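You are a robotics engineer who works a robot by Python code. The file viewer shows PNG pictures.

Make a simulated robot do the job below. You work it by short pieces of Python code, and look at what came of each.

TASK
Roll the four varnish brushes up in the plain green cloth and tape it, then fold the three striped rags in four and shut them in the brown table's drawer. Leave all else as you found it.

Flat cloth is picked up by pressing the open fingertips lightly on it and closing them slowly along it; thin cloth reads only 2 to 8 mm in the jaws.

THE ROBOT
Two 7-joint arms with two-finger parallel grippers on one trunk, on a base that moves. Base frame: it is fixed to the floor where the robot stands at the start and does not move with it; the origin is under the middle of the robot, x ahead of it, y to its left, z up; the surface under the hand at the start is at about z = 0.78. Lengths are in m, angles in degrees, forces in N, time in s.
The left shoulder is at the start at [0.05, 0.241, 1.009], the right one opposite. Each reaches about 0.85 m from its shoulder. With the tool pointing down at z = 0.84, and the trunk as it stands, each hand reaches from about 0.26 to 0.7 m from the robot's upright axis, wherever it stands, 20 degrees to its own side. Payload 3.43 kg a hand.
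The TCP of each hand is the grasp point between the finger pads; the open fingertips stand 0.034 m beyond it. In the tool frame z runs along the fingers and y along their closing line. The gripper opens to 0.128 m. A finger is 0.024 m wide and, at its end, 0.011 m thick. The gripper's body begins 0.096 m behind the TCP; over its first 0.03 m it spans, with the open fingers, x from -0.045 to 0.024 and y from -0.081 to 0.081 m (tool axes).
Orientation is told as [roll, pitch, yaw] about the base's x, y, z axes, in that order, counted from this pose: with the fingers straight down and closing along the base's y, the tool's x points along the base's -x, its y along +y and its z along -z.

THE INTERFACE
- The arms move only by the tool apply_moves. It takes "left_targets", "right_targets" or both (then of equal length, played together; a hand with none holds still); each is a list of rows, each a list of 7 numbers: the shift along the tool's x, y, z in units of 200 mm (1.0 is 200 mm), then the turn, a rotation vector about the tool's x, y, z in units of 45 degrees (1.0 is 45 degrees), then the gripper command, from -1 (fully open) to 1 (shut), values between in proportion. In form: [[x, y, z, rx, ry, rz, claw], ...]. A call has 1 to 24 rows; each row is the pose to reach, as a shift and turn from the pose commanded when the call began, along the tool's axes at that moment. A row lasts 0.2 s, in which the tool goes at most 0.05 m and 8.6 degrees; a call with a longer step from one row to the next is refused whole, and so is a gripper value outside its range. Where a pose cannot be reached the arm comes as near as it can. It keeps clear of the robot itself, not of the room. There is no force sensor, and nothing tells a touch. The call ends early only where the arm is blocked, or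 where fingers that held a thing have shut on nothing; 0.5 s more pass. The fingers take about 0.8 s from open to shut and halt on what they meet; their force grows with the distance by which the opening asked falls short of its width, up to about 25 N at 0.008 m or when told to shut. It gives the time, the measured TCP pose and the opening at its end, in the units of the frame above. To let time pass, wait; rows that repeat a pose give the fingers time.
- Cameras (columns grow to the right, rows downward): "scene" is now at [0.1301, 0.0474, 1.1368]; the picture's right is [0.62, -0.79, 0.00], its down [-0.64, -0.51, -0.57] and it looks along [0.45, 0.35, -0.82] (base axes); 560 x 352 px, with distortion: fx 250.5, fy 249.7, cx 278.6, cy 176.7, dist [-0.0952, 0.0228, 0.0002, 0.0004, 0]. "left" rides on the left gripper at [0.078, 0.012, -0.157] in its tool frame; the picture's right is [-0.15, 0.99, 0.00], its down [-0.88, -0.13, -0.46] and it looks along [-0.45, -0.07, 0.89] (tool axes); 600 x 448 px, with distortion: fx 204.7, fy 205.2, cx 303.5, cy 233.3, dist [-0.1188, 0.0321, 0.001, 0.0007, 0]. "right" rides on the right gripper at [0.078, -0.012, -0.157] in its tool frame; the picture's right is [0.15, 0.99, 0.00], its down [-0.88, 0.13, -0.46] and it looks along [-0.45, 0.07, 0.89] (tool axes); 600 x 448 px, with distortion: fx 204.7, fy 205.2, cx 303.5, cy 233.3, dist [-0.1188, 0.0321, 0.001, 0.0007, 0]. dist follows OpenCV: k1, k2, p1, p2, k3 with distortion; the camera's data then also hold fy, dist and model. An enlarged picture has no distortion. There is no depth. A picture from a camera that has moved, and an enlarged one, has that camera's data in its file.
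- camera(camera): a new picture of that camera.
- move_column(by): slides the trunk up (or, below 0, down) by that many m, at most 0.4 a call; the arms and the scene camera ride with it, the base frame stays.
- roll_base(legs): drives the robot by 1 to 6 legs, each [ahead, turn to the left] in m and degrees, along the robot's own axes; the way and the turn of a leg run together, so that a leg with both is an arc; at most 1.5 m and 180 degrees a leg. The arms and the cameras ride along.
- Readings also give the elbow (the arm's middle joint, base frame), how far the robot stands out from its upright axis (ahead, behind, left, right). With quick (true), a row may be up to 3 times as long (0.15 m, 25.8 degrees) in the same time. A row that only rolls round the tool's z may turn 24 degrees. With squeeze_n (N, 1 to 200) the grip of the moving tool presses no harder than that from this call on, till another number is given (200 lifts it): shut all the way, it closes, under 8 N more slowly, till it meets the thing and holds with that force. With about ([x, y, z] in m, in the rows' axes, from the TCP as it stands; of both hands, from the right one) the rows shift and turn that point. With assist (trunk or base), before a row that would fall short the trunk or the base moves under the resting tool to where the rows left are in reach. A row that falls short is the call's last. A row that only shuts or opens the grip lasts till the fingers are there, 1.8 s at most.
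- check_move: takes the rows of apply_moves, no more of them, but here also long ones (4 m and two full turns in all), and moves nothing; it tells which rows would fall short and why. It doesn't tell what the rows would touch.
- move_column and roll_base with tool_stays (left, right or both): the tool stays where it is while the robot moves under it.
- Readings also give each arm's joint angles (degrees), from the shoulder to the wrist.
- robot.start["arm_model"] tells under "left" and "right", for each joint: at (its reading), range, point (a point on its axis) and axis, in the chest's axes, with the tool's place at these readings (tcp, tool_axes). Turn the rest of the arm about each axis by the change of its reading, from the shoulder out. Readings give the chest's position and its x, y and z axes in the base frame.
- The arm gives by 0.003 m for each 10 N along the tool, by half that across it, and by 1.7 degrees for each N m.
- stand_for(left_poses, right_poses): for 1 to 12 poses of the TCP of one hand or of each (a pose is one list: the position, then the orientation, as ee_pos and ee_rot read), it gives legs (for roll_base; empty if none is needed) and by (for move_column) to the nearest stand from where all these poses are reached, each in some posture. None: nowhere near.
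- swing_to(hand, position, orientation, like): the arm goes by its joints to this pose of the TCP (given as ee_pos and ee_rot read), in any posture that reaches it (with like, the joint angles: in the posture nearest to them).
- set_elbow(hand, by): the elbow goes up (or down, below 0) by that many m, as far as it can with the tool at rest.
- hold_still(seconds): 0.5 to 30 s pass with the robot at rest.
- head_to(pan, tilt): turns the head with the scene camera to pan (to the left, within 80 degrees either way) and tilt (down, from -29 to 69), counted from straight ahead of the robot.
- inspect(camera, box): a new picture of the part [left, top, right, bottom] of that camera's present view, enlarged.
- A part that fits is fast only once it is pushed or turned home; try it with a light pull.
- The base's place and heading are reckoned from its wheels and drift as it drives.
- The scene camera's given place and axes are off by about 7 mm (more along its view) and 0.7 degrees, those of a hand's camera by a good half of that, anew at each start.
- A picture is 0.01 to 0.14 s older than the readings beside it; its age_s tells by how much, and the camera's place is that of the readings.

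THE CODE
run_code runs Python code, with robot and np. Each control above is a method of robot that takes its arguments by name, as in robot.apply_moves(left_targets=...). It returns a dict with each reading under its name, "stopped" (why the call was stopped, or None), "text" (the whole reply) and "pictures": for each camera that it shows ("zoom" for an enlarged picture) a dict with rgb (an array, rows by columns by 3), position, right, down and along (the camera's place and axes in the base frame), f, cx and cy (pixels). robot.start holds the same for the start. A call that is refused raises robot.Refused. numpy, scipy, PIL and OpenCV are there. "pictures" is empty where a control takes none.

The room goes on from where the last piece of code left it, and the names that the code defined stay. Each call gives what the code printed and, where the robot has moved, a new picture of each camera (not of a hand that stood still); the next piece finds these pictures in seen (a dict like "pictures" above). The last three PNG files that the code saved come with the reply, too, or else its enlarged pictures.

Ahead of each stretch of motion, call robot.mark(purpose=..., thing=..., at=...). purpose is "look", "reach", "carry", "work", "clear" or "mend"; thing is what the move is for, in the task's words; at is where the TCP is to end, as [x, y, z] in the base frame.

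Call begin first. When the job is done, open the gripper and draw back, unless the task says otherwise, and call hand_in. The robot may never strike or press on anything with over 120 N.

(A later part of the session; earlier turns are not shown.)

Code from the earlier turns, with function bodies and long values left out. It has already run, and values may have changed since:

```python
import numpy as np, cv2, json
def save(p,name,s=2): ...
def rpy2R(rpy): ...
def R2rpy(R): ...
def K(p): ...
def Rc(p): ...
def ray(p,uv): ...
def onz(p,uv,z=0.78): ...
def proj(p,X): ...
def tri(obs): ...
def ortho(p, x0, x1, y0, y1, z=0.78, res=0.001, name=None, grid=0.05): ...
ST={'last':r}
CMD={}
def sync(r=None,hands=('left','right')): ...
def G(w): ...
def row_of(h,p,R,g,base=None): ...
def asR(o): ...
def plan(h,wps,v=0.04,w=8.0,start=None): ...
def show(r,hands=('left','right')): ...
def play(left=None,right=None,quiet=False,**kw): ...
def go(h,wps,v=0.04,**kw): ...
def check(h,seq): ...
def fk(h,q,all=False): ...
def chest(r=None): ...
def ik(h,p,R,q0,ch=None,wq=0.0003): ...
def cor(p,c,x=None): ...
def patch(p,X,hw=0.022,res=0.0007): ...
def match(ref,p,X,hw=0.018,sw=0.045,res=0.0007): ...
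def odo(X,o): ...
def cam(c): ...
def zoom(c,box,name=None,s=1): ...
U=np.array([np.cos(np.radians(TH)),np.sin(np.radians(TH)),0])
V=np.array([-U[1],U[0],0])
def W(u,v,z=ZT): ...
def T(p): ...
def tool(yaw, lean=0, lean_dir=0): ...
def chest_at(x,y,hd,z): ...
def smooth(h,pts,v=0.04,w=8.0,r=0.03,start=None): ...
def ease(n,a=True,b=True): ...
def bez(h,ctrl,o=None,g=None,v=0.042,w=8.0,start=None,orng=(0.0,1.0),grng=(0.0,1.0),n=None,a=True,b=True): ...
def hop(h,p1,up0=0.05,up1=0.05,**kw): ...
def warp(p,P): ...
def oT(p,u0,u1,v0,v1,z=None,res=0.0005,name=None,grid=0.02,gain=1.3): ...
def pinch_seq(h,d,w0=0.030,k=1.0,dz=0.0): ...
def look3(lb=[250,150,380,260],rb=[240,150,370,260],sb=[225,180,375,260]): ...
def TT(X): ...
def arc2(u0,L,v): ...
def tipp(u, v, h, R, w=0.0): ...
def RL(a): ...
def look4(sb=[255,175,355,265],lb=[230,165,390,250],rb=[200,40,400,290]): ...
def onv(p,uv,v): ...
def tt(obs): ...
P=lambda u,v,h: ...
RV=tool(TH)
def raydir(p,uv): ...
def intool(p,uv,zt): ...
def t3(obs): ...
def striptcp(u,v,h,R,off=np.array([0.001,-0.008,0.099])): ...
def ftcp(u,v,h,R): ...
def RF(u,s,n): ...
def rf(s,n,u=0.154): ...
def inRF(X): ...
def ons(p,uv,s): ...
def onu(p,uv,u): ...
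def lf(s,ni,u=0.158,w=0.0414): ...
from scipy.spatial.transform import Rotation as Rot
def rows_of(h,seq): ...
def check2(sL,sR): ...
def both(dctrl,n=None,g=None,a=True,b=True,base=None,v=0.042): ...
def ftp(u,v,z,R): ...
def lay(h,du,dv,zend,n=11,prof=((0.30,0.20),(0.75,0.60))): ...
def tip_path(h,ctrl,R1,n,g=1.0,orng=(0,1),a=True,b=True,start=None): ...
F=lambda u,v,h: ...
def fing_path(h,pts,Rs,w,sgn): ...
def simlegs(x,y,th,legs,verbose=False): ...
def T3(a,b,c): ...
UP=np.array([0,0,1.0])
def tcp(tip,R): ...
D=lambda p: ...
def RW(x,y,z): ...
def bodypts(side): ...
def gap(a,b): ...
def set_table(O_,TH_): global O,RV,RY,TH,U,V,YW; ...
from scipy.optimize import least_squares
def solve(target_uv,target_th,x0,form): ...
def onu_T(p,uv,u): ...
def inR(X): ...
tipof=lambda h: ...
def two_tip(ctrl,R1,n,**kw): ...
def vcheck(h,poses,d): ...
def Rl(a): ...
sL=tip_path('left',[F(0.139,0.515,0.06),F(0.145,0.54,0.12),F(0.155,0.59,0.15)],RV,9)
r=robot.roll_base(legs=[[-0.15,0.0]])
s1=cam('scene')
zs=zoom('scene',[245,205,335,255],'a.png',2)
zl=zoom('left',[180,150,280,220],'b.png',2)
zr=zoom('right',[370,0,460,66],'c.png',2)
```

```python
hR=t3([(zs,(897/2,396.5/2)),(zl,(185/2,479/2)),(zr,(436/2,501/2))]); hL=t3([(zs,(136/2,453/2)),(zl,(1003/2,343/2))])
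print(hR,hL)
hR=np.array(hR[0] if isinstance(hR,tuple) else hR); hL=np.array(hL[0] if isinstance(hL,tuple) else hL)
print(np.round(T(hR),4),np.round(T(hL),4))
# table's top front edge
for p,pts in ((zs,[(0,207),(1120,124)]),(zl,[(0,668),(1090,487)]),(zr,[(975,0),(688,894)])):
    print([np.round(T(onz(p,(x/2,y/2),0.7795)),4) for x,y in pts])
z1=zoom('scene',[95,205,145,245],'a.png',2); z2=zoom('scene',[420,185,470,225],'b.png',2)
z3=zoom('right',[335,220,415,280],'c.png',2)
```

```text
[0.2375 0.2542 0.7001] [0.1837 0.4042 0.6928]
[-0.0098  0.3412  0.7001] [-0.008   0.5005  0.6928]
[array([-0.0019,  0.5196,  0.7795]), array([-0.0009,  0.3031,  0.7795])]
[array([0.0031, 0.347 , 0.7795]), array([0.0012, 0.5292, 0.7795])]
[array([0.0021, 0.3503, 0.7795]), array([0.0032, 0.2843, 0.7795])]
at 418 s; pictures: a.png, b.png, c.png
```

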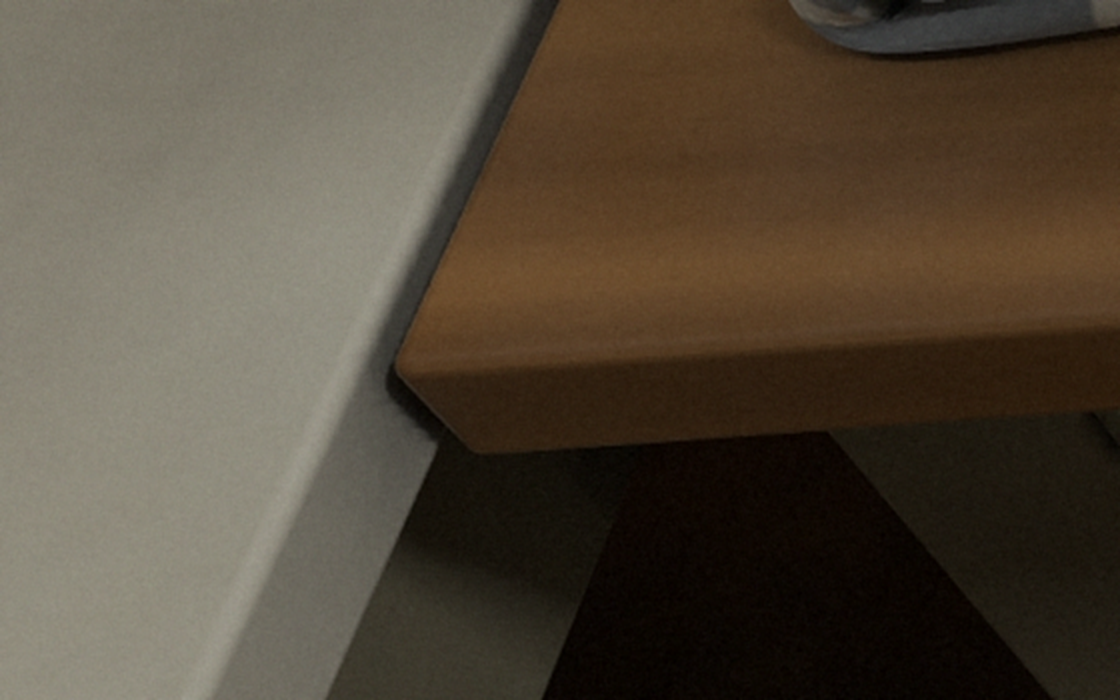

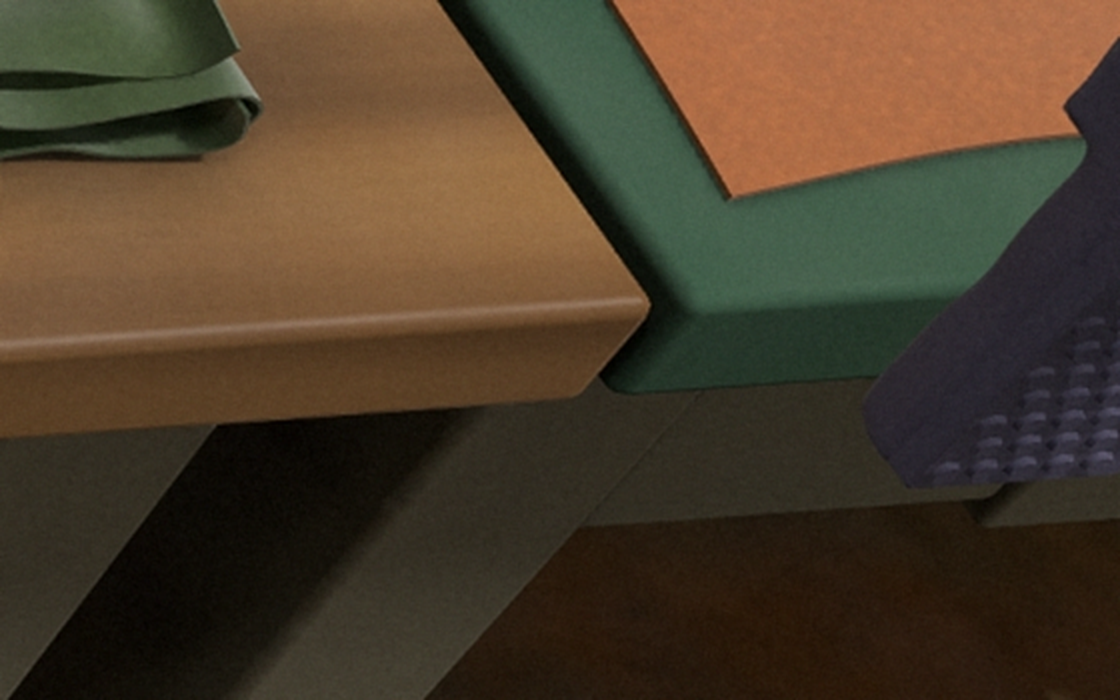

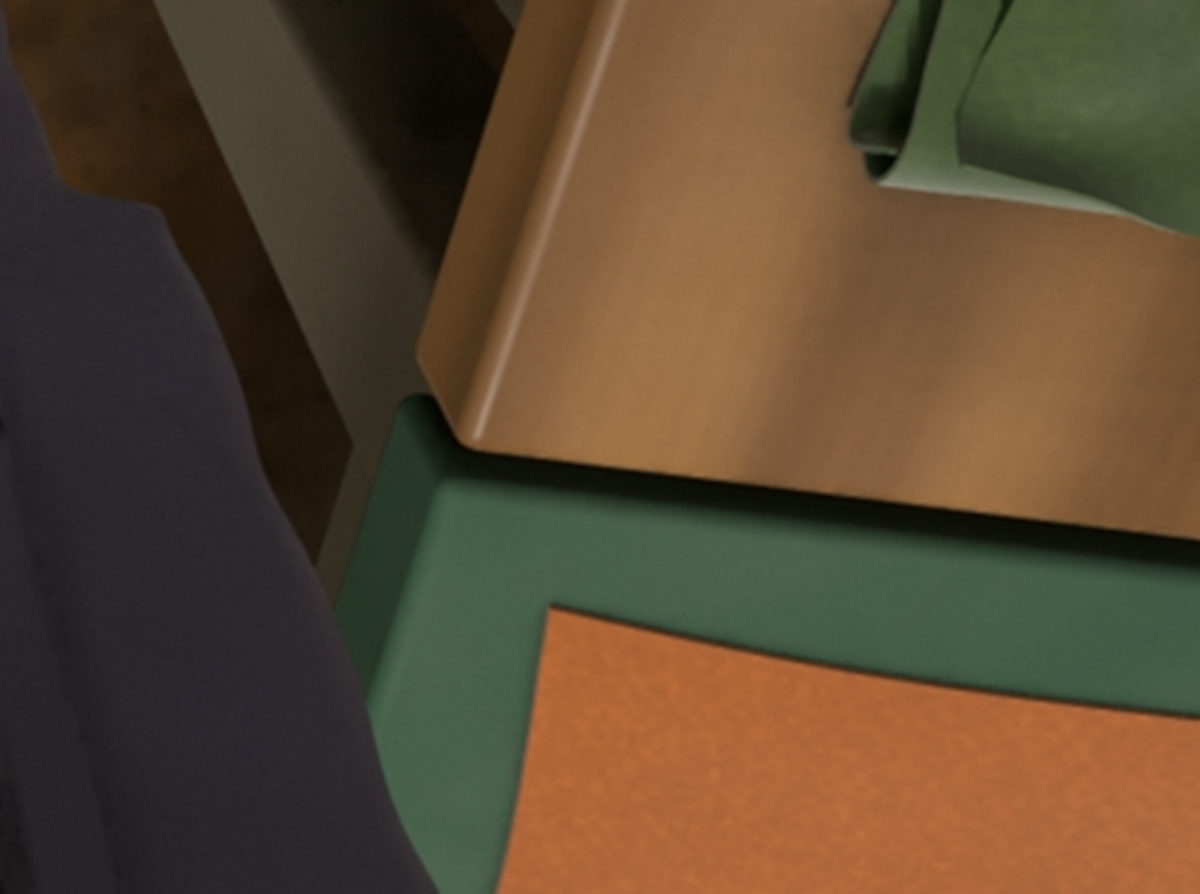

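```python
print(np.round(T(onz(zs,(130/2,275/2),0.70)),4),np.round(T(onz(zs,(864/2,222/2),0.70)),4))
B=W(-0.009,0.42,0.699)
R0=Rl(52)
gp=B-0.014*R0[:,2]; pre=gp-0.045*R0[:,2]
sR=bez('right',[W(-0.13,0.30,0.90),pre-0.07*R0[:,2],pre],o=R0,g=G(0.030),orng=(0.05,0.85))
print(len(sR),[int(1e3*gap(tuple(CMD['left']),b)) for b in sR])
for lend in (40,30,22,15):
    ps=sR[2::3]+[(gp,R0,0)]
    for f in np.linspace(0.1,1,8):
        l=52+(lend-52)*f
        ps.append((B-0.23*f*U-0.014*Rl(l)[:,2],Rl(l),0))
    ps.append((ps[-1][0]-0.05*ps[-1][1][:,2],ps[-1][1],0))
    print(lend,len(ps),vcheck('right',ps,0))
```

```text
[0.0315 0.4998 0.7   ] [0.0317 0.3389 0.7   ]
13 [306, 286, 264, 242, 223, 211, 199, 186, 184, 189, 174, 164, 161]
40 14 right hand would fall short: row 2, 3, 6, 7, 8, 9, 10, 11, 12, 13, 14 (row 2: joint 4 at its end (1 is at the shoulder); short by 0.033 m and 5.0 degrees; no clear posture reaches the last pose from here; with assist the robot looks for a place from which the rows are in reach)
30 14 right hand would fall short: row 2, 3, 6, 7, 8, 9, 10, 11, 12, 13, 14 (row 2: joint 4 at its end (1 is at the shoulder); short by 0.033 m and 5.0 degrees; no clear posture reaches the last pose from here; with assist the robot looks for a place from which the rows are in reach)
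22 14 right hand would fall short: row 2, 3, 6, 7, 8, 9, 10, 11, 12, 13, 14 (row 2: joint 4 at its end (1 is at the shoulder); short by 0.033 m and 5.0 degrees; no clear posture reaches the last pose from here; with assist the robot looks for a place from which the rows are in reach)
15 14 right hand would fall short: row 2, 3, 6, 7, 8, 9, 10, 11, 12, 13, 14 (row 2: joint 4 at its end (1 is at the shoulder); short by 0.033 m and 5.0 degrees; no clear posture reaches the last pose from here; it does with the tool turned by [11.0, 25.0, -12.0] degrees about the base axes; with assist the robot looks for a place from
at 418 s; pictures: scene
```

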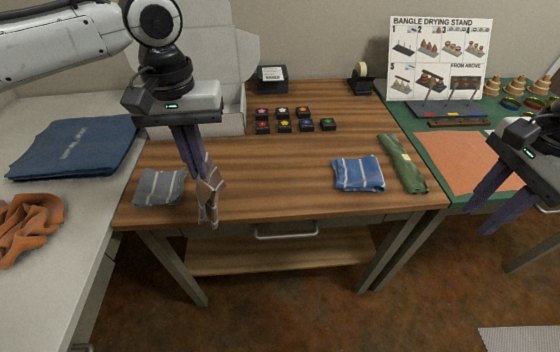

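```python
am=robot.start['arm_model']['right']
print(am.keys() if isinstance(am,dict) else type(am))
print(am)
print(robot.start.get('chest position'), [k for k in ST['last'].keys()])
```

```text
dict_keys(['at', 'range', 'point', 'axis', 'slides', 'tcp', 'tool_axes'])
{'at': [96.84, 5.94, -87.09, 83.72, -83.64, 94.27, -101.77], 'range': [[-66.0, 170.0], [-23.0, 147.0], [-147.0, 147.0], [2.0, 144.0], [-164.0, 164.0], [-115.0, 115.0], [-172.0, 172.0]], 'point': [[0.05, -0.1768, 0.0], [0.05, -0.2412, 0.0], [0.1418, -0.2508, 0.011], [0.3581, -0.2533, 0.038], [0.3971, -0.1639, 0.0474], [0.4387, 0.0353, 0.0628], [0.4387, 0.0353, 0.0078]], 'axis': [[0.0, -1.0, 0.0], [0.1191, 0.0, -0.9929], [0.9876, -0.1034, 0.1184], [-0.1241, -0.0504, 0.991], [0.2039, 0.9761, 0.0752], [-0.9789, 0.2045, -0.0004], [0.0006, 0.0007, -1.0]], 'slides': [False, False, False, False, False, False, False], 'tcp': [0.4388, 0.0354, -0.1732], 'tool_axes': [[-1.0, 0.0005, -0.0005], [0.0005, 1.0, 0.0007], [0.0006, 0.0007, -1.0]]}
[-0.0, 0.0, 1.0094] ['stopped', 'text', 'clock', 'left_ee_pos', 'left_ee_rot', 'left_opening', 'left_joint angles', 'left_elbow', 'right_ee_pos', 'right_ee_rot', 'right_opening', 'right_joint angles', 'right_elbow', 'trunk travel left (down, up)', 'robot x, y, heading', 'stands out', 'chest position', 'chest axes', 'head pan, tilt', 'pictures']
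at 418 s; pictures: none, as the robot has not moved
```

```python
def wd(h,s):
    r_=ST['last']; c=np.array(r_['chest position']); A=np.array(r_['chest axes'])
    sh=c+0.05*A[0]+(0.241 if h=='left' else -0.241)*A[1]
    return np.linalg.norm(s[0]-0.236*s[1][:,2]-sh)
sR=bez('right',[W(-0.10,0.20,0.85),pre-0.05*R0[:,2]-0.04*V,pre],o=R0,g=G(0.030),orng=(0.2,0.95))
print(len(sR),[int(1e3*wd('right',b)) for b in sR])
for lend in (40,30,22,15):
    ps=sR[1::2]+[sR[-1],(gp,R0,0)]
    for f in np.linspace(0.1,1,8):
        l=52+(lend-52)*f
        ps.append((B-0.23*f*U-0.014*Rl(l)[:,2],Rl(l),0))
    ps.append((ps[-1][0]-0.05*ps[-1][1][:,2],ps[-1][1],0))
    print(lend,len(ps),vcheck('right',ps,0))
```

```text
12 [330, 327, 325, 300, 278, 263, 262, 273, 296, 323, 350, 368]
40 17 right hand would fall short: row 9, 10, 11, 12, 13, 14, 15, 16, 17 (row 9: the arm would meet the robot's body; short by 0.007 m and 24.0 degrees; no clear posture reaches the last pose from here; with assist the robot looks for a place from which the rows are in reach)
30 17 right hand would fall short: row 9, 10, 11, 12, 13, 14, 15, 16, 17 (row 9: the arm would meet the robot's body; short by 0.006 m and 23.0 degrees; no clear posture reaches the last pose from here; with assist the robot looks for a place from which the rows are in reach)
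22 17 right hand would fall short: row 9, 10, 11, 12, 13, 14, 15, 16, 17 (row 9: the arm would meet the robot's body; short by 0.006 m and 22.0 degrees; no clear posture reaches the last pose from here; with assist the robot looks for a place from which the rows are in reach)
15 17 right hand would fall short: row 9, 10, 11, 12, 13, 14, 15, 16, 17 (row 9: the arm would meet the robot's body; short by 0.006 m and 23.0 degrees; no clear posture reaches the last pose from here; it does with the tool turned by [11.0, 25.0, -12.0] degrees about the base axes; with assist the robot looks for a place from which t
at 418 s; pictures: scene
```

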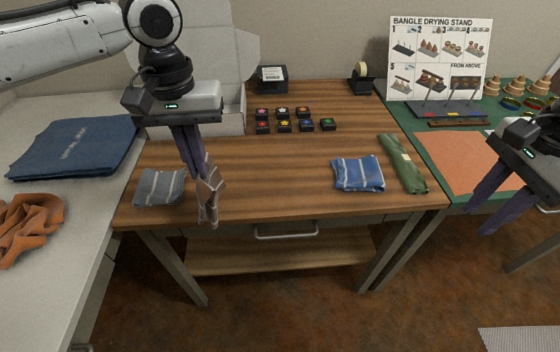

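```python
def fk(h,q):
    am=robot.start['arm_model'][h]; M=np.eye(4); pts=[]
    for i in range(7):
        a=np.array(am['axis'][i]); a=a/np.linalg.norm(a); p=np.array(am['point'][i])
        pts.append((M@np.r_[p,1])[:3])
        R=Rot.from_rotvec(a*np.radians(q[i]-am['at'][i])).as_matrix(); Tm=np.eye(4); Tm[:3,:3]=R; Tm[:3,3]=p-R@p
        M=M@Tm
    return (M@np.r_[am['tcp'],1])[:3], M[:3,:3]@np.array(am['tool_axes']).T, pts
def to_chest(p,R):
    r_=ST['last']; c=np.array(r_['chest position']); A=np.array(r_['chest axes']); return A@(p-c),A@R
def ik(h,p,R,q0,wq=1e-4):
    pc,Rc_=to_chest(p,R); am=robot.start['arm_model'][h]; rg=np.array(am['range'])
    def res(q):
        a,b,_=fk(h,q); return np.r_[(a-pc)*10,Rot.from_matrix(b.T@Rc_).as_rotvec()*2,(q-q0)*wq]
    s=least_squares(res,np.clip(q0,rg[:,0]+1e-3,rg[:,1]-1e-3),bounds=(rg[:,0],rg[:,1])); return s.x,np.linalg.norm(s.fun[:6])
q=np.array(ST['last']['right_joint angles'],float)
print(np.round(fk('right',q)[0],3),np.round(to_chest(*CMD['right'][:2])[0],3))
ps=sR+[(gp,R0,0)]
for f in np.linspace(0.1,1,8):
    l=52+(15-52)*f; ps.append((B-0.23*f*U-0.014*Rl(l)[:,2],Rl(l),0))
for s in ps:
    q,e=ik('right',s[0],s[1],q); P_=fk('right',q)[2]
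    print(np.round(q),round(e,3),'elbow',np.round(P_[3],2),'wrist',np.round(P_[5],2))
```

```text
[ 0.352 -0.374 -0.187] [ 0.352 -0.374 -0.187]
[ 88.  80. -81. 122. -86.  97. -48.] 0.0 elbow [ 0.12 -0.54  0.  ] wrist [ 0.36 -0.36  0.04]
[ 86.  77. -82. 123. -88.  94. -44.] 0.0 elbow [ 0.14 -0.54 -0.  ] wrist [ 0.36 -0.34  0.02]
[ 84.  73. -84. 123. -91.  92. -40.] 0.0 elbow [ 0.16 -0.53 -0.01] wrist [ 0.37 -0.32  0.  ]
[  81.   71.  -85.  129. -100.   86.  -32.] 0.0 elbow [ 0.17 -0.53 -0.02] wrist [ 0.35 -0.29 -0.02]
[  78.   67.  -88.  133. -112.   82.  -22.] 0.0 elbow [ 0.19 -0.52 -0.03] wrist [ 0.32 -0.25 -0.05]
[  73.   61.  -90.  136. -128.   81.  -11.] 0.0 elbow [ 0.21 -0.5  -0.05] wrist [ 0.3  -0.22 -0.08]
[  67.   53.  -94.  137. -144.   84.   -2.] 0.0 elbow [ 0.24 -0.48 -0.08] wrist [ 0.28 -0.18 -0.11]
[  63.   45.  -98.  134. -158.   87.    5.] 0.0 elbow [ 0.26 -0.45 -0.11] wrist [ 0.26 -0.15 -0.15]
[  75.   32. -119.  130. -164.   87.   25.] 0.0 elbow [ 0.31 -0.39 -0.08] wrist [ 0.25 -0.12 -0.18]
[  83.   16. -133.  124. -164.   88.   42.] 0.0 elbow [ 0.35 -0.31 -0.05] wrist [ 0.24 -0.09 -0.22]
[  83.    7. -138.  117. -164.   90.   50.] 0.0 elbow [ 0.36 -0.26 -0.05] wrist [ 0.23 -0.07 -0.24]
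[  82.    5. -137.  113. -163.   88.   49.] 0.0 elbow [ 0.35 -0.25 -0.06] wrist [ 0.24 -0.05 -0.25]
[  81.    4. -139.  104. -164.   80.   49.] 0.0 elbow [ 0.35 -0.25 -0.06] wrist [ 0.28 -0.05 -0.28]
[  47.  -23. -123.   41. -164.  114.   94.] 0.009 elbow [ 0.24 -0.1  -0.2 ] wrist [ 0.29  0.13 -0.38]
[  55.  -23. -133.   54. -143.  115.  102.] 0.086 elbow [ 0.27 -0.11 -0.17] wrist [ 0.27  0.12 -0.36]
[  60.  -23. -136.   64. -132.  115.  106.] 0.134 elbow [ 0.28 -0.11 -0.15] wrist [ 0.25  0.12 -0.35]
[  62.  -23. -136.   71. -126.  115.  109.] 0.161 elbow [ 0.29 -0.11 -0.14] wrist [ 0.23  0.12 -0.33]
[  64.  -23. -135.   76. -121.  115.  111.] 0.178 elbow [ 0.29 -0.11 -0.14] wrist [ 0.21  0.12 -0.32]
[  64.  -23. -134.   81. -117.  115.  112.] 0.189 elbow [ 0.3  -0.11 -0.13] wrist [ 0.19  0.11 -0.31]
[  64.  -23. -132.   84. -113.  115.  113.] 0.196 elbow [ 0.3  -0.11 -0.14] wrist [ 0.17  0.11 -0.3 ]
[  63.  -23. -131.   87. -110.  115.  113.] 0.2 elbow [ 0.29 -0.11 -0.14] wrist [ 0.15  0.11 -0.29]
at 418 s; pictures: none, as the robot has not moved
```

```python
print(B, T(B), T(gp), U, V)
for s in ps[-10:]: print(np.round(T(s[0]),3), np.round(s[1][:,2],2), np.round(s[1][:,0],2))
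```

```text
[0.2108 0.3284 0.699 ] [-0.009  0.42   0.699] [-0.02    0.42    0.7076] [0.9375 0.3479 0.    ] [-0.3479  0.9375  0.    ]
[-0.055  0.42   0.735] [ 0.74  0.27 -0.62] [-0.35  0.94 -0.  ]
[-0.02   0.42   0.708] [ 0.74  0.27 -0.62] [-0.35  0.94 -0.  ]
[-0.041  0.43   0.702] [ 0.86 -0.47 -0.2 ] [0.46 0.54 0.7 ]
[-0.07   0.43   0.703] [ 0.84 -0.48 -0.26] [0.52 0.56 0.65]
[-0.1    0.43   0.703] [ 0.82 -0.48 -0.31] [0.56 0.58 0.59]
[-0.129  0.43   0.704] [ 0.79 -0.49 -0.36] [0.61 0.6  0.52]
[-0.158  0.43   0.705] [ 0.76 -0.5  -0.4 ] [0.65 0.61 0.46]
[-0.187  0.43   0.705] [ 0.73 -0.52 -0.45] [0.68 0.62 0.39]
[-0.216  0.43   0.706] [ 0.69 -0.53 -0.49] [0.71 0.63 0.32]
[-0.245  0.43   0.706] [ 0.65 -0.55 -0.52] [0.73 0.64 0.24]
at 418 s; pictures: none, as the robot has not moved
```

```python
RH0=R0.copy()
R0=np.diag([-1.0,1.0,-1.0])
print(np.abs(Rl(52)-RH0).max(), np.abs(rpy2R(ST['last']['right_ee_rot'])-CMD['right'][1]).max())
import types
used=set()
for k,v in list(globals().items()):
    if isinstance(v,types.FunctionType) and v.__code__.co_filename.startswith('code'):
        used|={n for n in v.__code__.co_names if n in globals() and not callable(globals()[n]) and not isinstance(globals()[n],types.ModuleType)}
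print(sorted(used))
for lend in (40,30,22,15):
    ps=sR[1::2]+[sR[-1],(gp,RH0,0)]
    for f in np.linspace(0.1,1,8):
        l=52+(lend-52)*f
        ps.append((B-0.23*f*U-0.014*Rl(l)[:,2],Rl(l),0))
    ps.append((ps[-1][0]-0.05*ps[-1][1][:,2],ps[-1][1],0))
    print(lend,len(ps),vcheck('right',ps,0))
```

```text
0.0 0.0
['BP', 'CMD', 'CORR', 'O', 'R0', 'RB', 'RR', 'RV', 'RY', 'Rw', 'ST', 'TH', 'U', 'UP', 'V', 'YW', 'Z', 'ZC', 'ZS', 'ZT', 'hs', 'nn', 'org', 'pR', 'r_', 'robot', 'ss', 'vc', 'x', 'zl', 'zr', 'zs']
40 17 right hand would fall short: row 13, 14, 15, 16, 17 (row 13: the arm would meet the robot's body; short by 0.013 m and 1.0 degrees; no clear posture reaches the last pose from here; it does with the base -0.2 m ahead and 0.0 to the left; with assist the robot looks for a place from which the rows are in reach)
30 17 right hand would fall short: row 14, 15, 16, 17 (row 14: the arm would meet the robot's body; short by 0.018 m and 2.0 degrees; no clear posture reaches the last pose from here; it does with the base -0.1 m ahead and 0.0 to the left; it does with the tool turned by [-10.0, 28.0, 0.0] degrees about the base axes; with assist the 
22 17 right hand would fall short: row 15, 16, 17 (row 15: the arm would meet the robot's body; short by 0.01 m and 1.0 degrees; no clear posture reaches the last pose from here; it does with the base -0.1 m ahead and 0.0 to the left; it does with the tool turned by [-5.0, 14.0, 0.0] degrees about the base axes; with assist the robot 
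15 17 right hand would fall short: row 17 (row 17: the arm would meet the robot's body; short by 0.013 m and 0.0 degrees; no clear posture reaches the last pose from here; it does with the base -0.1 m ahead and 0.0 to the left; it does with the tool turned by [-5.0, 14.0, 0.0] degrees about the base axes; with assist the robot looks f
at 418 s; pictures: scene
```

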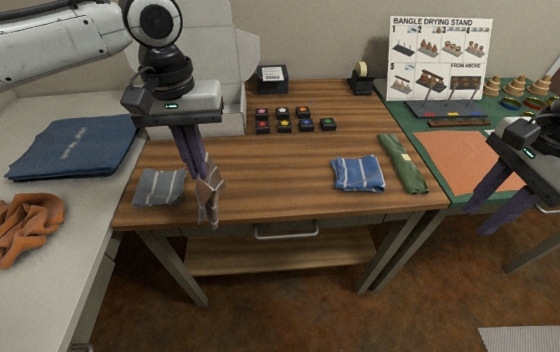

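```python
RH0=Rl(43); gp=B-0.014*RH0[:,2]; pre=gp-0.040*RH0[:,2]
sR=bez('right',[W(-0.10,0.20,0.87),pre-0.06*RH0[:,2]-0.03*V,pre],o=RH0,g=G(0.030),orng=(0.15,0.9))
ps=sR[1::2]+[sR[-1],(gp,RH0,0)]
for f in np.linspace(0.1,1,8):
    l=43+(11-43)*f
    ps.append((B-0.225*f*U-0.014*Rl(l)[:,2],Rl(l),0))
ps.append((ps[-1][0]+0.06*UP,ps[-1][1],0))
tx=vcheck('right',ps,0); print(tx,[int(1e3*wd('right',b)) for b in sR])
if tx.startswith('every'):
    robot.mark(purpose='reach',thing="brown table's drawer handle",at=[float(x) for x in gp])
    r=play(right=sR)
    cr=cam('right'); save(cr,'a.png',2)
    zr=zoom('right',[220,60,420,300],'b.png',2)
```

```text
every row is in reach [330, 327, 314, 294, 277, 267, 268, 280, 301, 325, 350, 369]
t=420.9 stopped=None
 right pos [0.1758, 0.3152, 0.7381] rot [43.1, 0.0, -69.5] open 0.0297 joints [69.1, 20.2, -114.5, 113.3, -164.2, 84.7, 22.4] elbow [0.166, 0.016, 1.018]
at 421 s; pictures: scene, right, a.png, b.png
```

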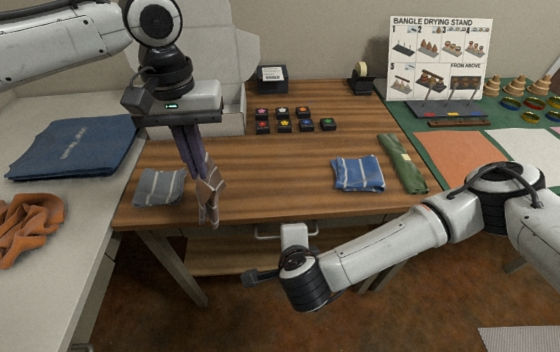

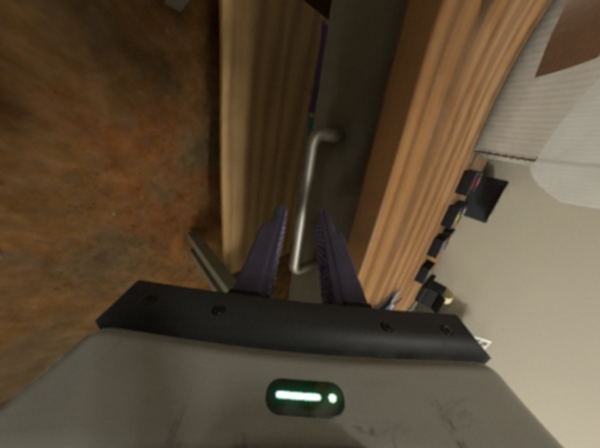

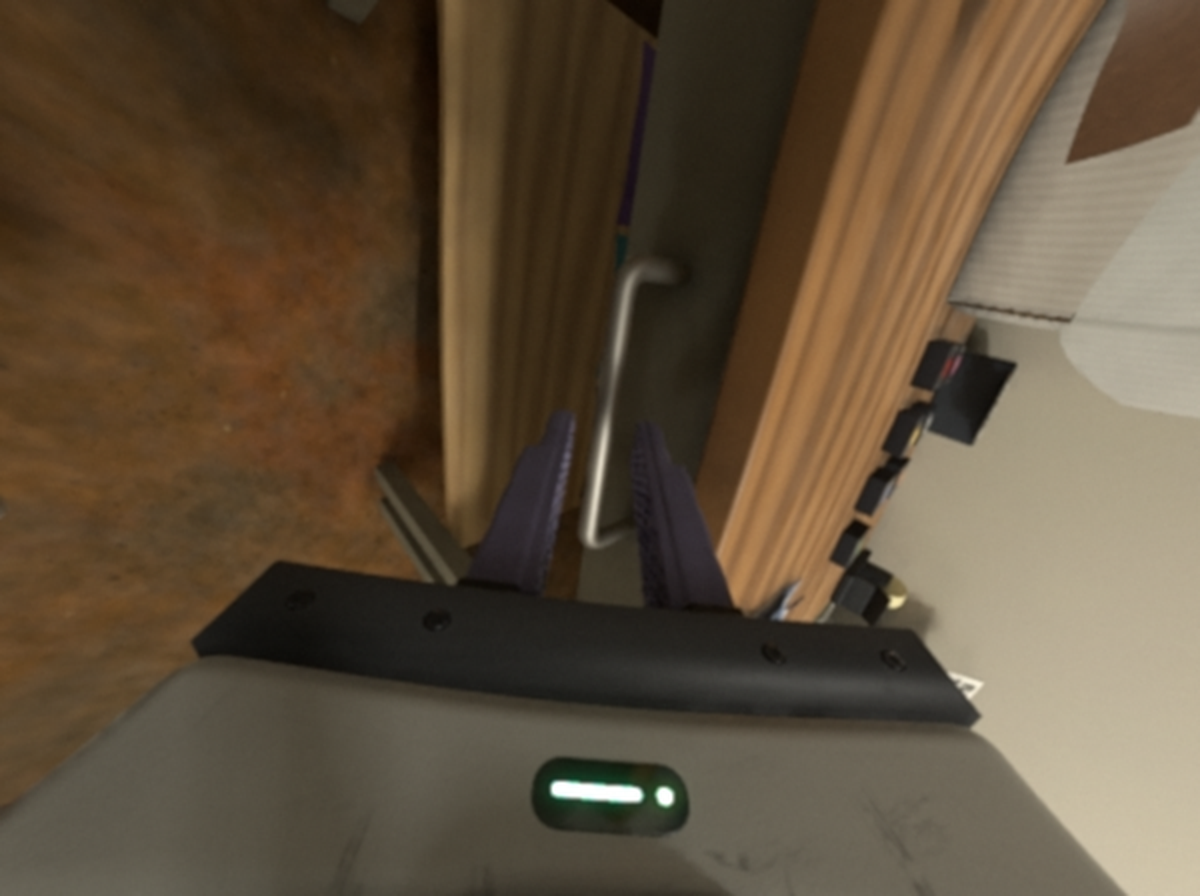

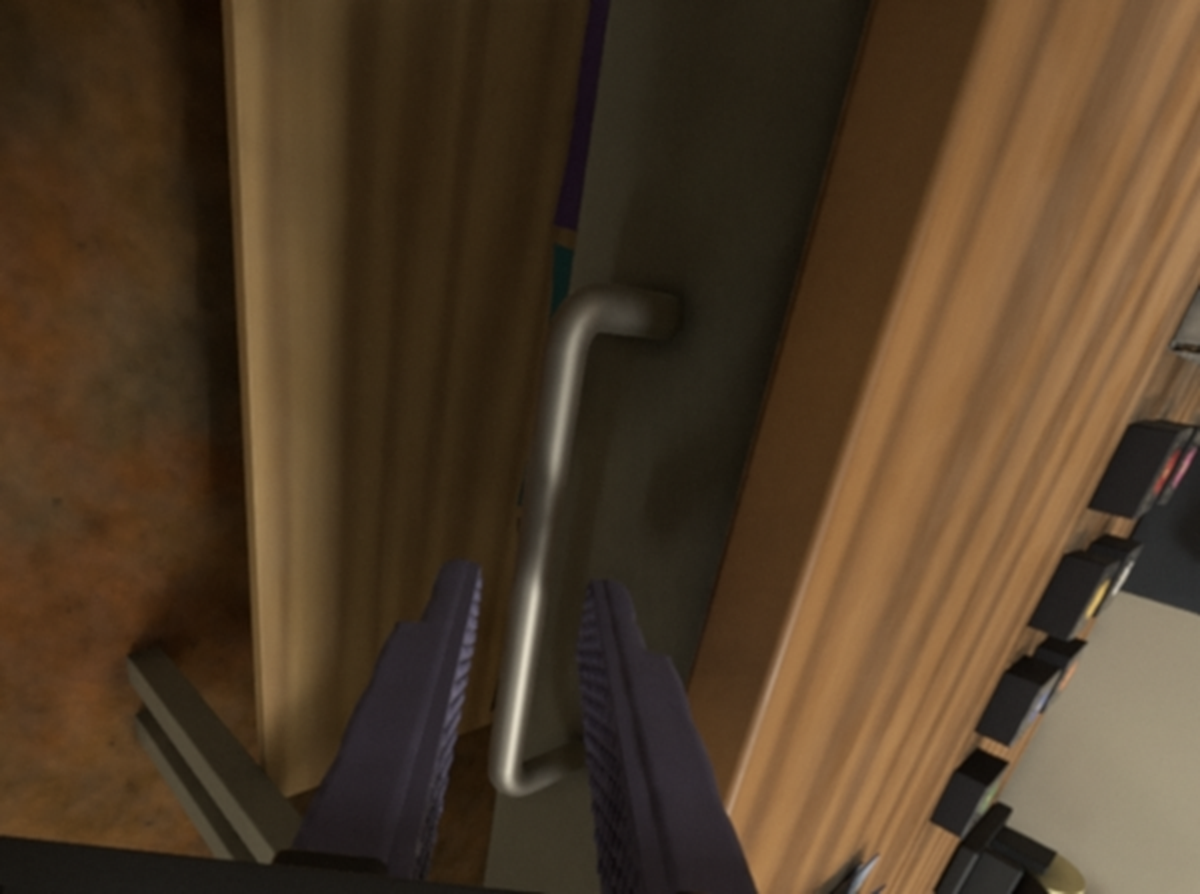

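```python
zs0,zl0=zs,zl
hL2=t3([(zs0,(136/2,453/2)),(zl0,(1003/2,343/2)),(zr,(579/2,304/2))]); hR2=t3([(zs0,(897/2,396.5/2)),(zl0,(185/2,479/2)),(zr,(503/2,790/2))])
print(np.round(T(hL2),4),np.round(T(hR2),4))
pT=np.array(r['right_ee_pos']); RT=rpy2R(r['right_ee_rot'])
for px in ((570,370),(544,520),(510,740)):
    o_,d_=np.array(zr['position']),ray(zr,(px[0]/2,px[1]/2))
    d_=np.array(d_[1] if isinstance(d_,tuple) else d_).ravel()
    t_=(0.054-(o_-pT)@RT[:,2])/(d_@RT[:,2]); X_=o_+t_*d_
    print(np.round(RT.T@(X_-pT),4),np.round(T(X_),4))
```

```text
[-0.0095  0.501   0.6989] [-0.0094  0.3395  0.6986]
[0.0646 0.002  0.054 ] [-0.0083  0.4845  0.7   ]
[0.0216 0.0009 0.054 ] [-0.0089  0.4415  0.6993]
[-0.0593  0.0004  0.054 ] [-0.0091  0.3606  0.699 ]
at 421 s; pictures: none, as the robot has not moved
```

```python
B=W(-0.009,0.42,0.6991); gp=B-0.013*RH0[:,2]
seq=bez('right',[gp],g=G(0.030),n=4)+[(gp,RH0,1.0)]
r=play(right=seq)
print(np.round(RH0.T@(np.array(r['right_ee_pos'])-gp),4))
def pullpose(s):
    l=43+(11-43)*np.clip((s-0.02)/0.205,0,1); return (B-s*U-0.013*Rl(l)[:,2],Rl(l),1.0)
if r['stopped'] is None and 0.005<r['right_opening']<0.014:
    robot.mark(purpose='work',thing="brown table's drawer (pull open)",at=[float(x) for x in pullpose(0.10)[0]])
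    r=play(right=[pullpose(s) for s in (0.003,0.008,0.015,0.025,0.038,0.053,0.068,0.082,0.093,0.10)])
    print(np.round(T(r['right_ee_pos'])-T(CMD['right'][0]),4))
cr=cam('right'); save(cr,'a.png',2); cl=cam('left'); save(cl,'b.png',2)
```

```text
t=423.3 stopped=None
 right pos [0.2027, 0.325, 0.7088] rot [43.0, 0.0, -69.4] open 0.0117 joints [69.5, 18.2, -117.5, 104.5, -164.1, 76.9, 23.4] elbow [0.165, 0.026, 1.019]
[-0.0003  0.0002 -0.0001]
t=425.7 stopped=None
 right pos [0.1175, 0.2933, 0.7114] rot [31.4, -0.3, -69.5] open 0.0117 joints [70.0, 18.8, -117.2, 117.1, -153.6, 83.6, 25.4] elbow [0.167, 0.024, 1.02]
[ 0.0069 -0.0004  0.0011]
at 426 s; pictures: scene, right, a.png, b.png
```

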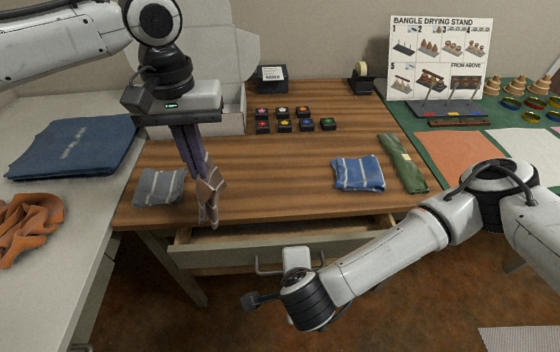

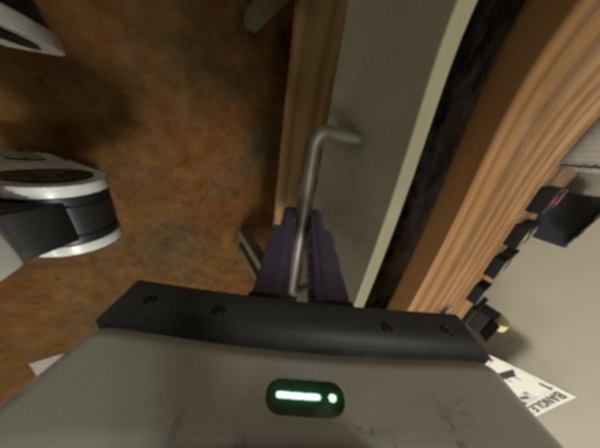

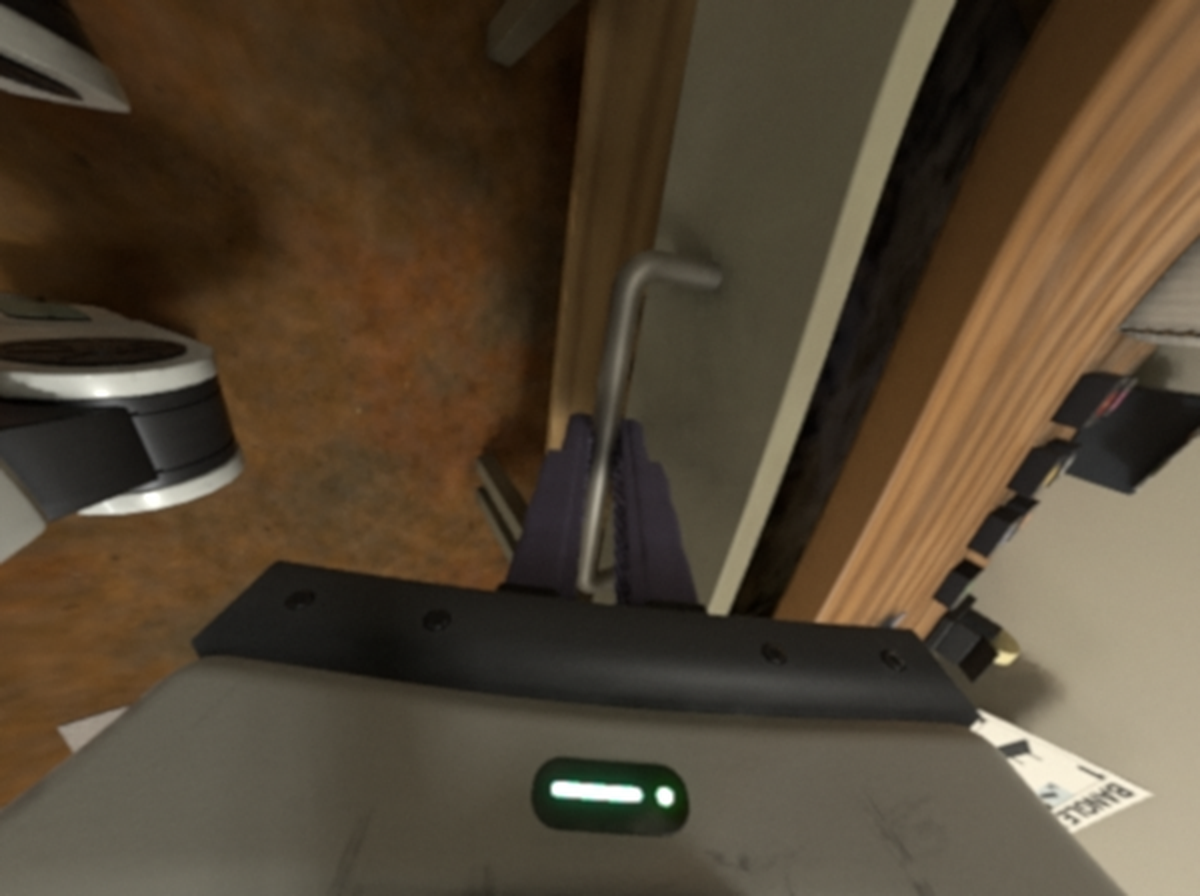

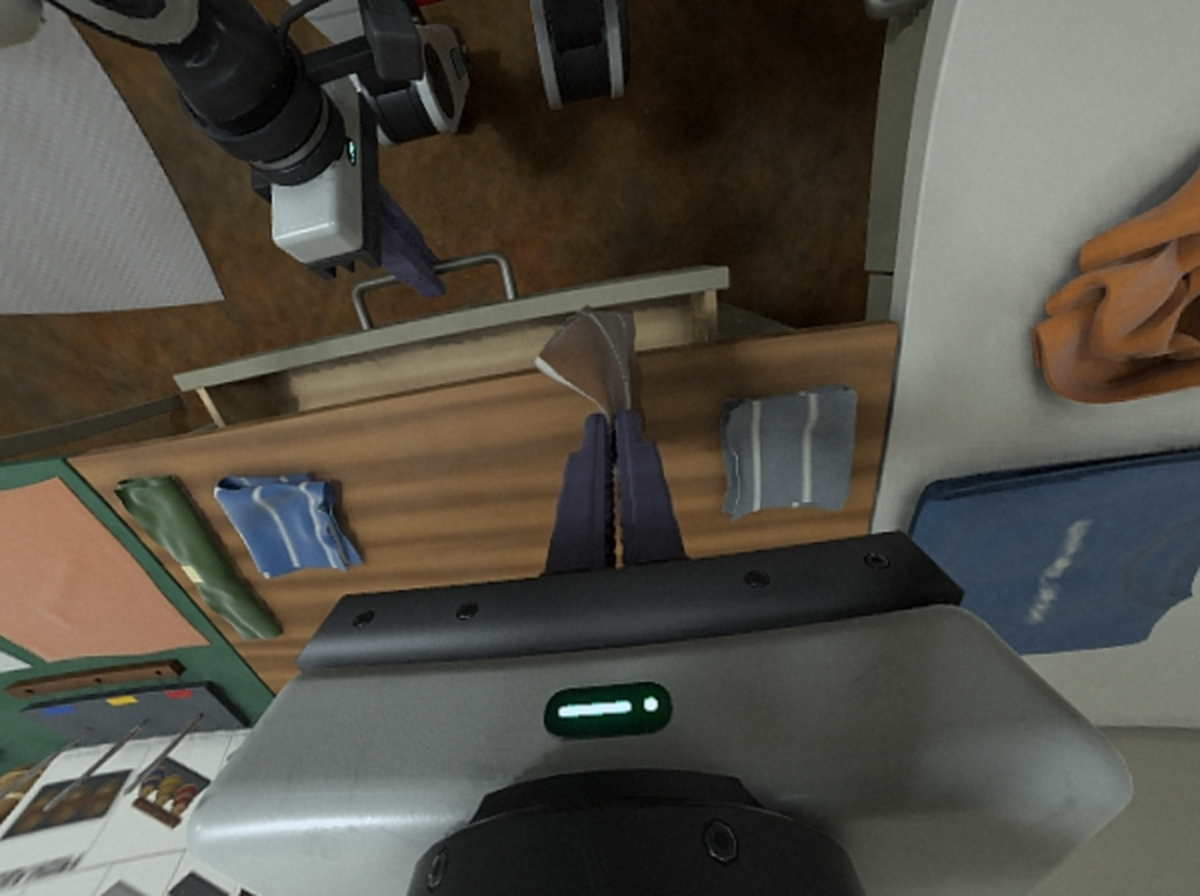

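```python
zl=zoom('left',[165,110,275,190],'a.png',2)
zr=zoom('right',[260,100,400,240],'b.png',2)
```

```text
at 426 s; pictures: a.png, b.png
```

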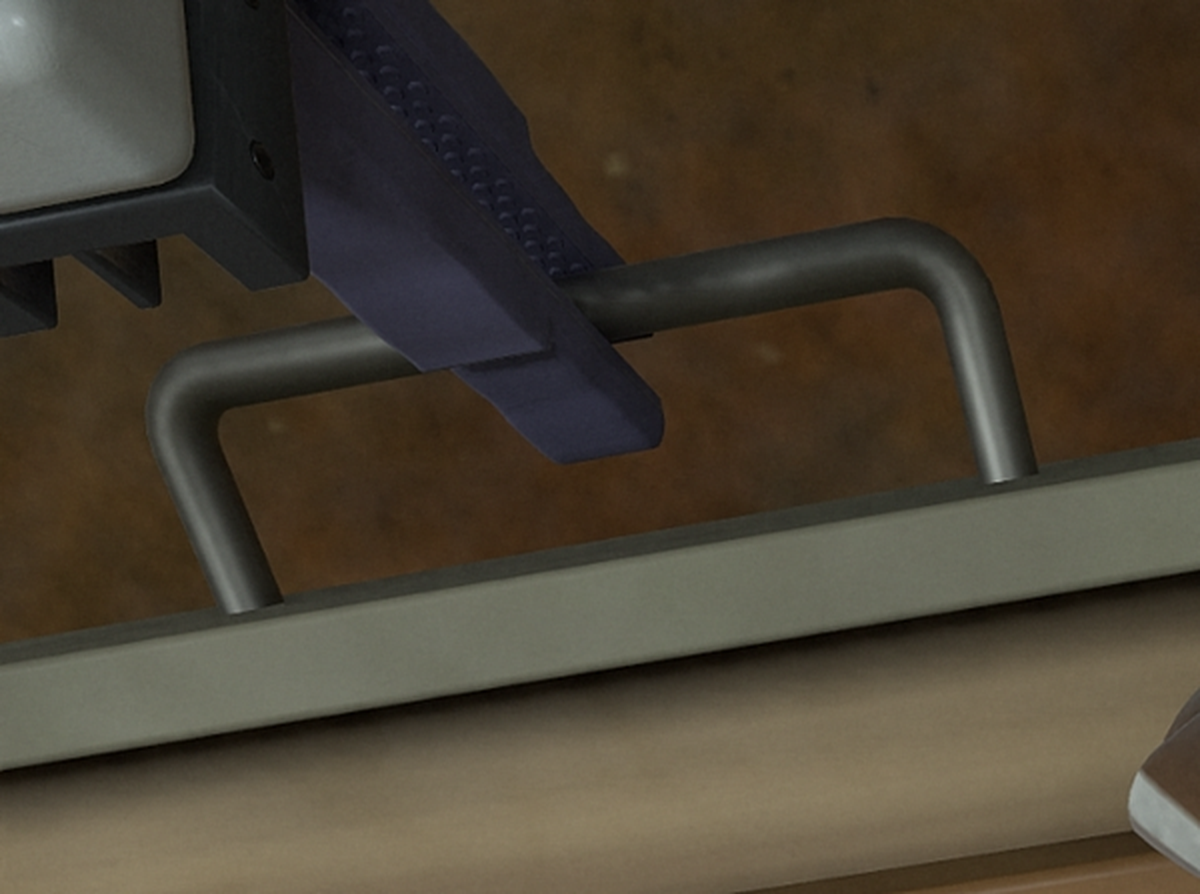

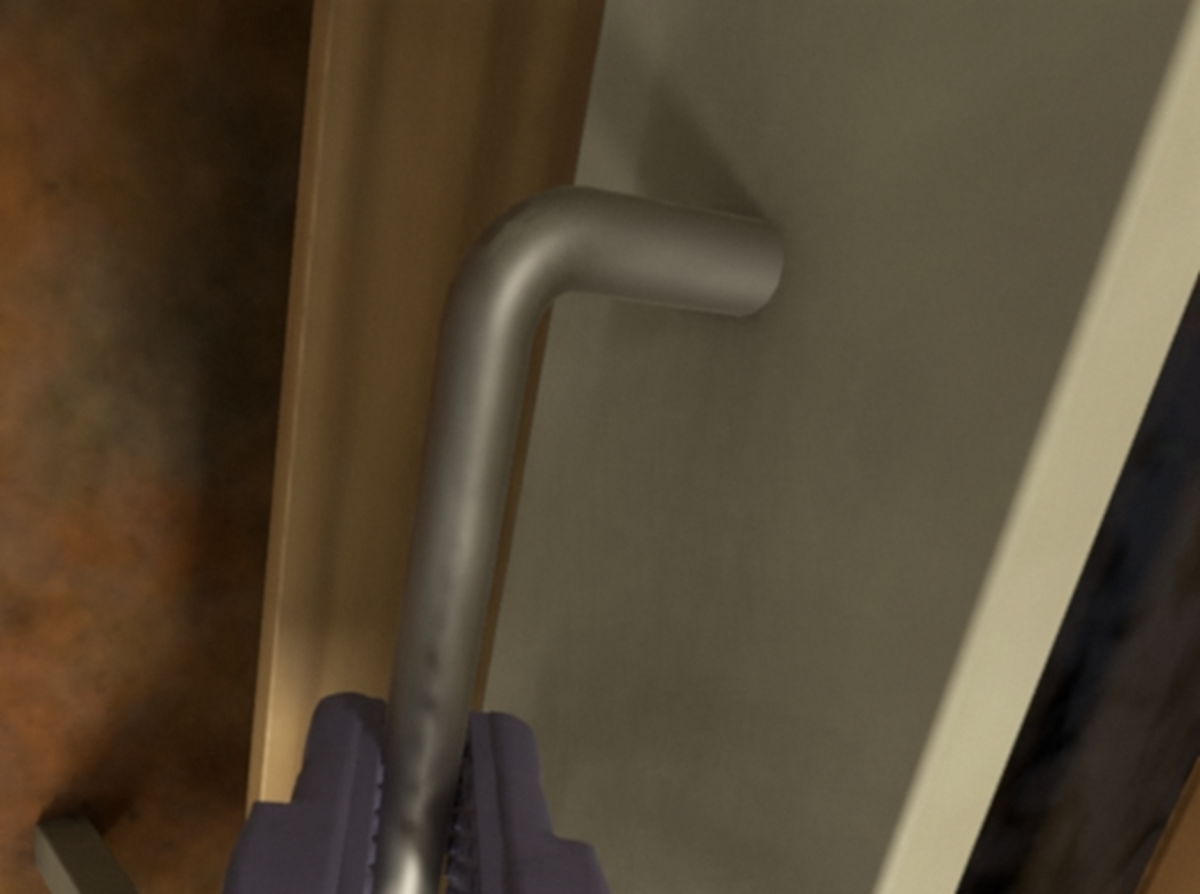

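```python
seq=[pullpose(s) for s in (0.108,0.122,0.138,0.154,0.169,0.183,0.196,0.207,0.216,0.223,0.228)]
tx=vcheck('right',seq,0); print(tx)
robot.mark(purpose='work',thing="brown table's drawer (pull open)",at=[float(x) for x in seq[-1][0]])
r=play(right=seq)
print(np.round(T(r['right_ee_pos'])-T(CMD['right'][0]),4))
cs=cam('scene'); save(cs,'a.png',2); cl=cam('left'); save(cl,'b.png',2)
```

```text
every row is in reach
t=428.2 stopped=None
 right pos [0.0018, 0.2503, 0.7146] rot [12.6, -0.6, -69.4] open 0.0117 joints [66.0, 18.4, -113.8, 127.3, -138.5, 87.6, 27.9] elbow [0.159, 0.023, 1.003]
[ 0.0073 -0.0005  0.0027]
at 428 s; pictures: scene, right, a.png, b.png
```

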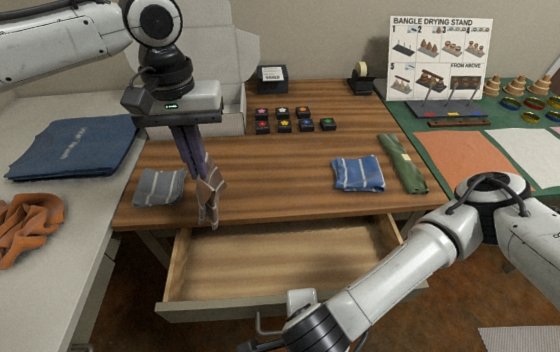

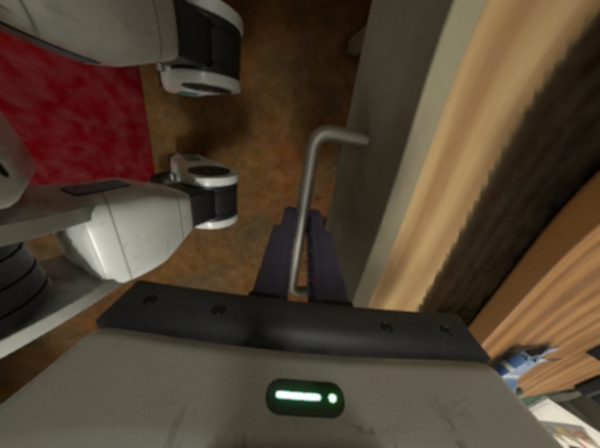

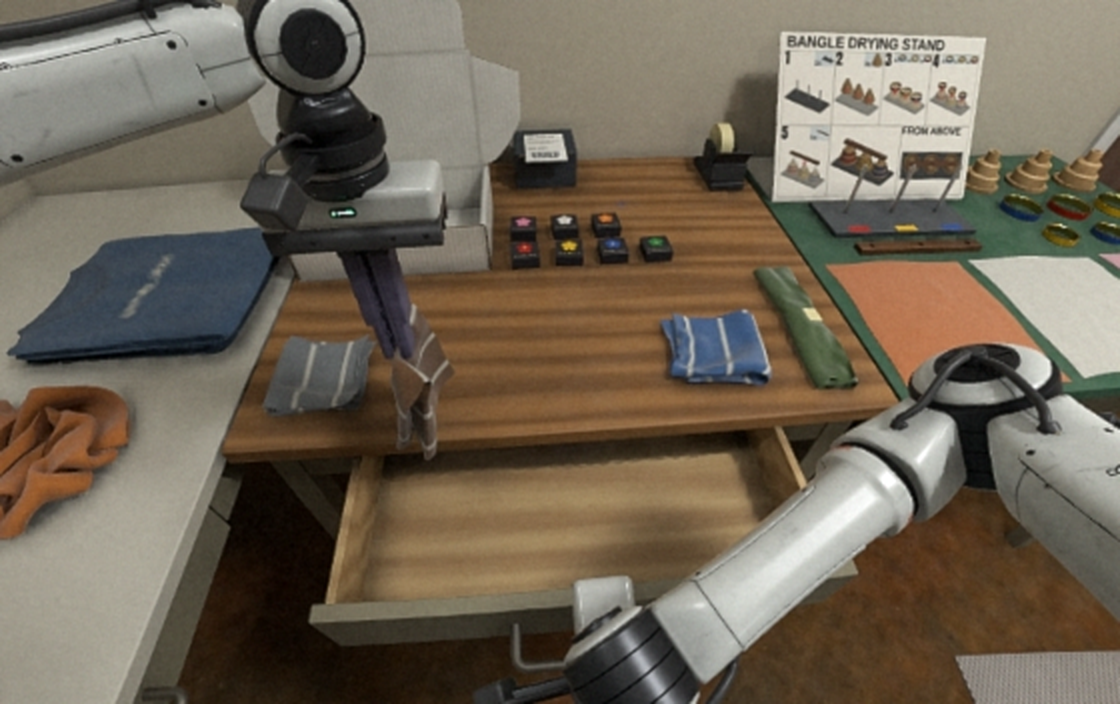

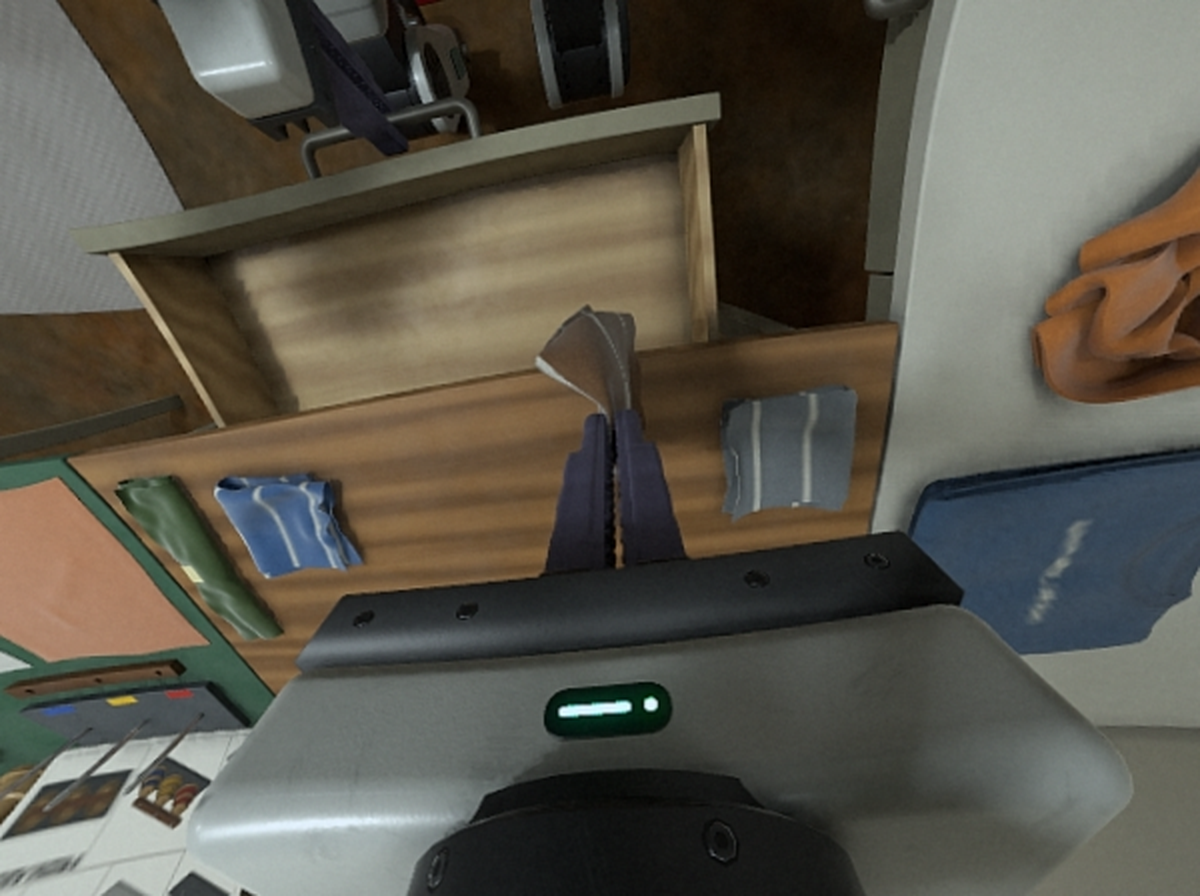

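```python
zs=zoom('scene',[145,215,265,335],'a.png',2)
zl=zoom('left',[300,35,400,185],'b.png',2)
zl2=zoom('left',[25,100,175,225],'c.png',2)
```

```text
at 428 s; pictures: a.png, b.png, c.png
```

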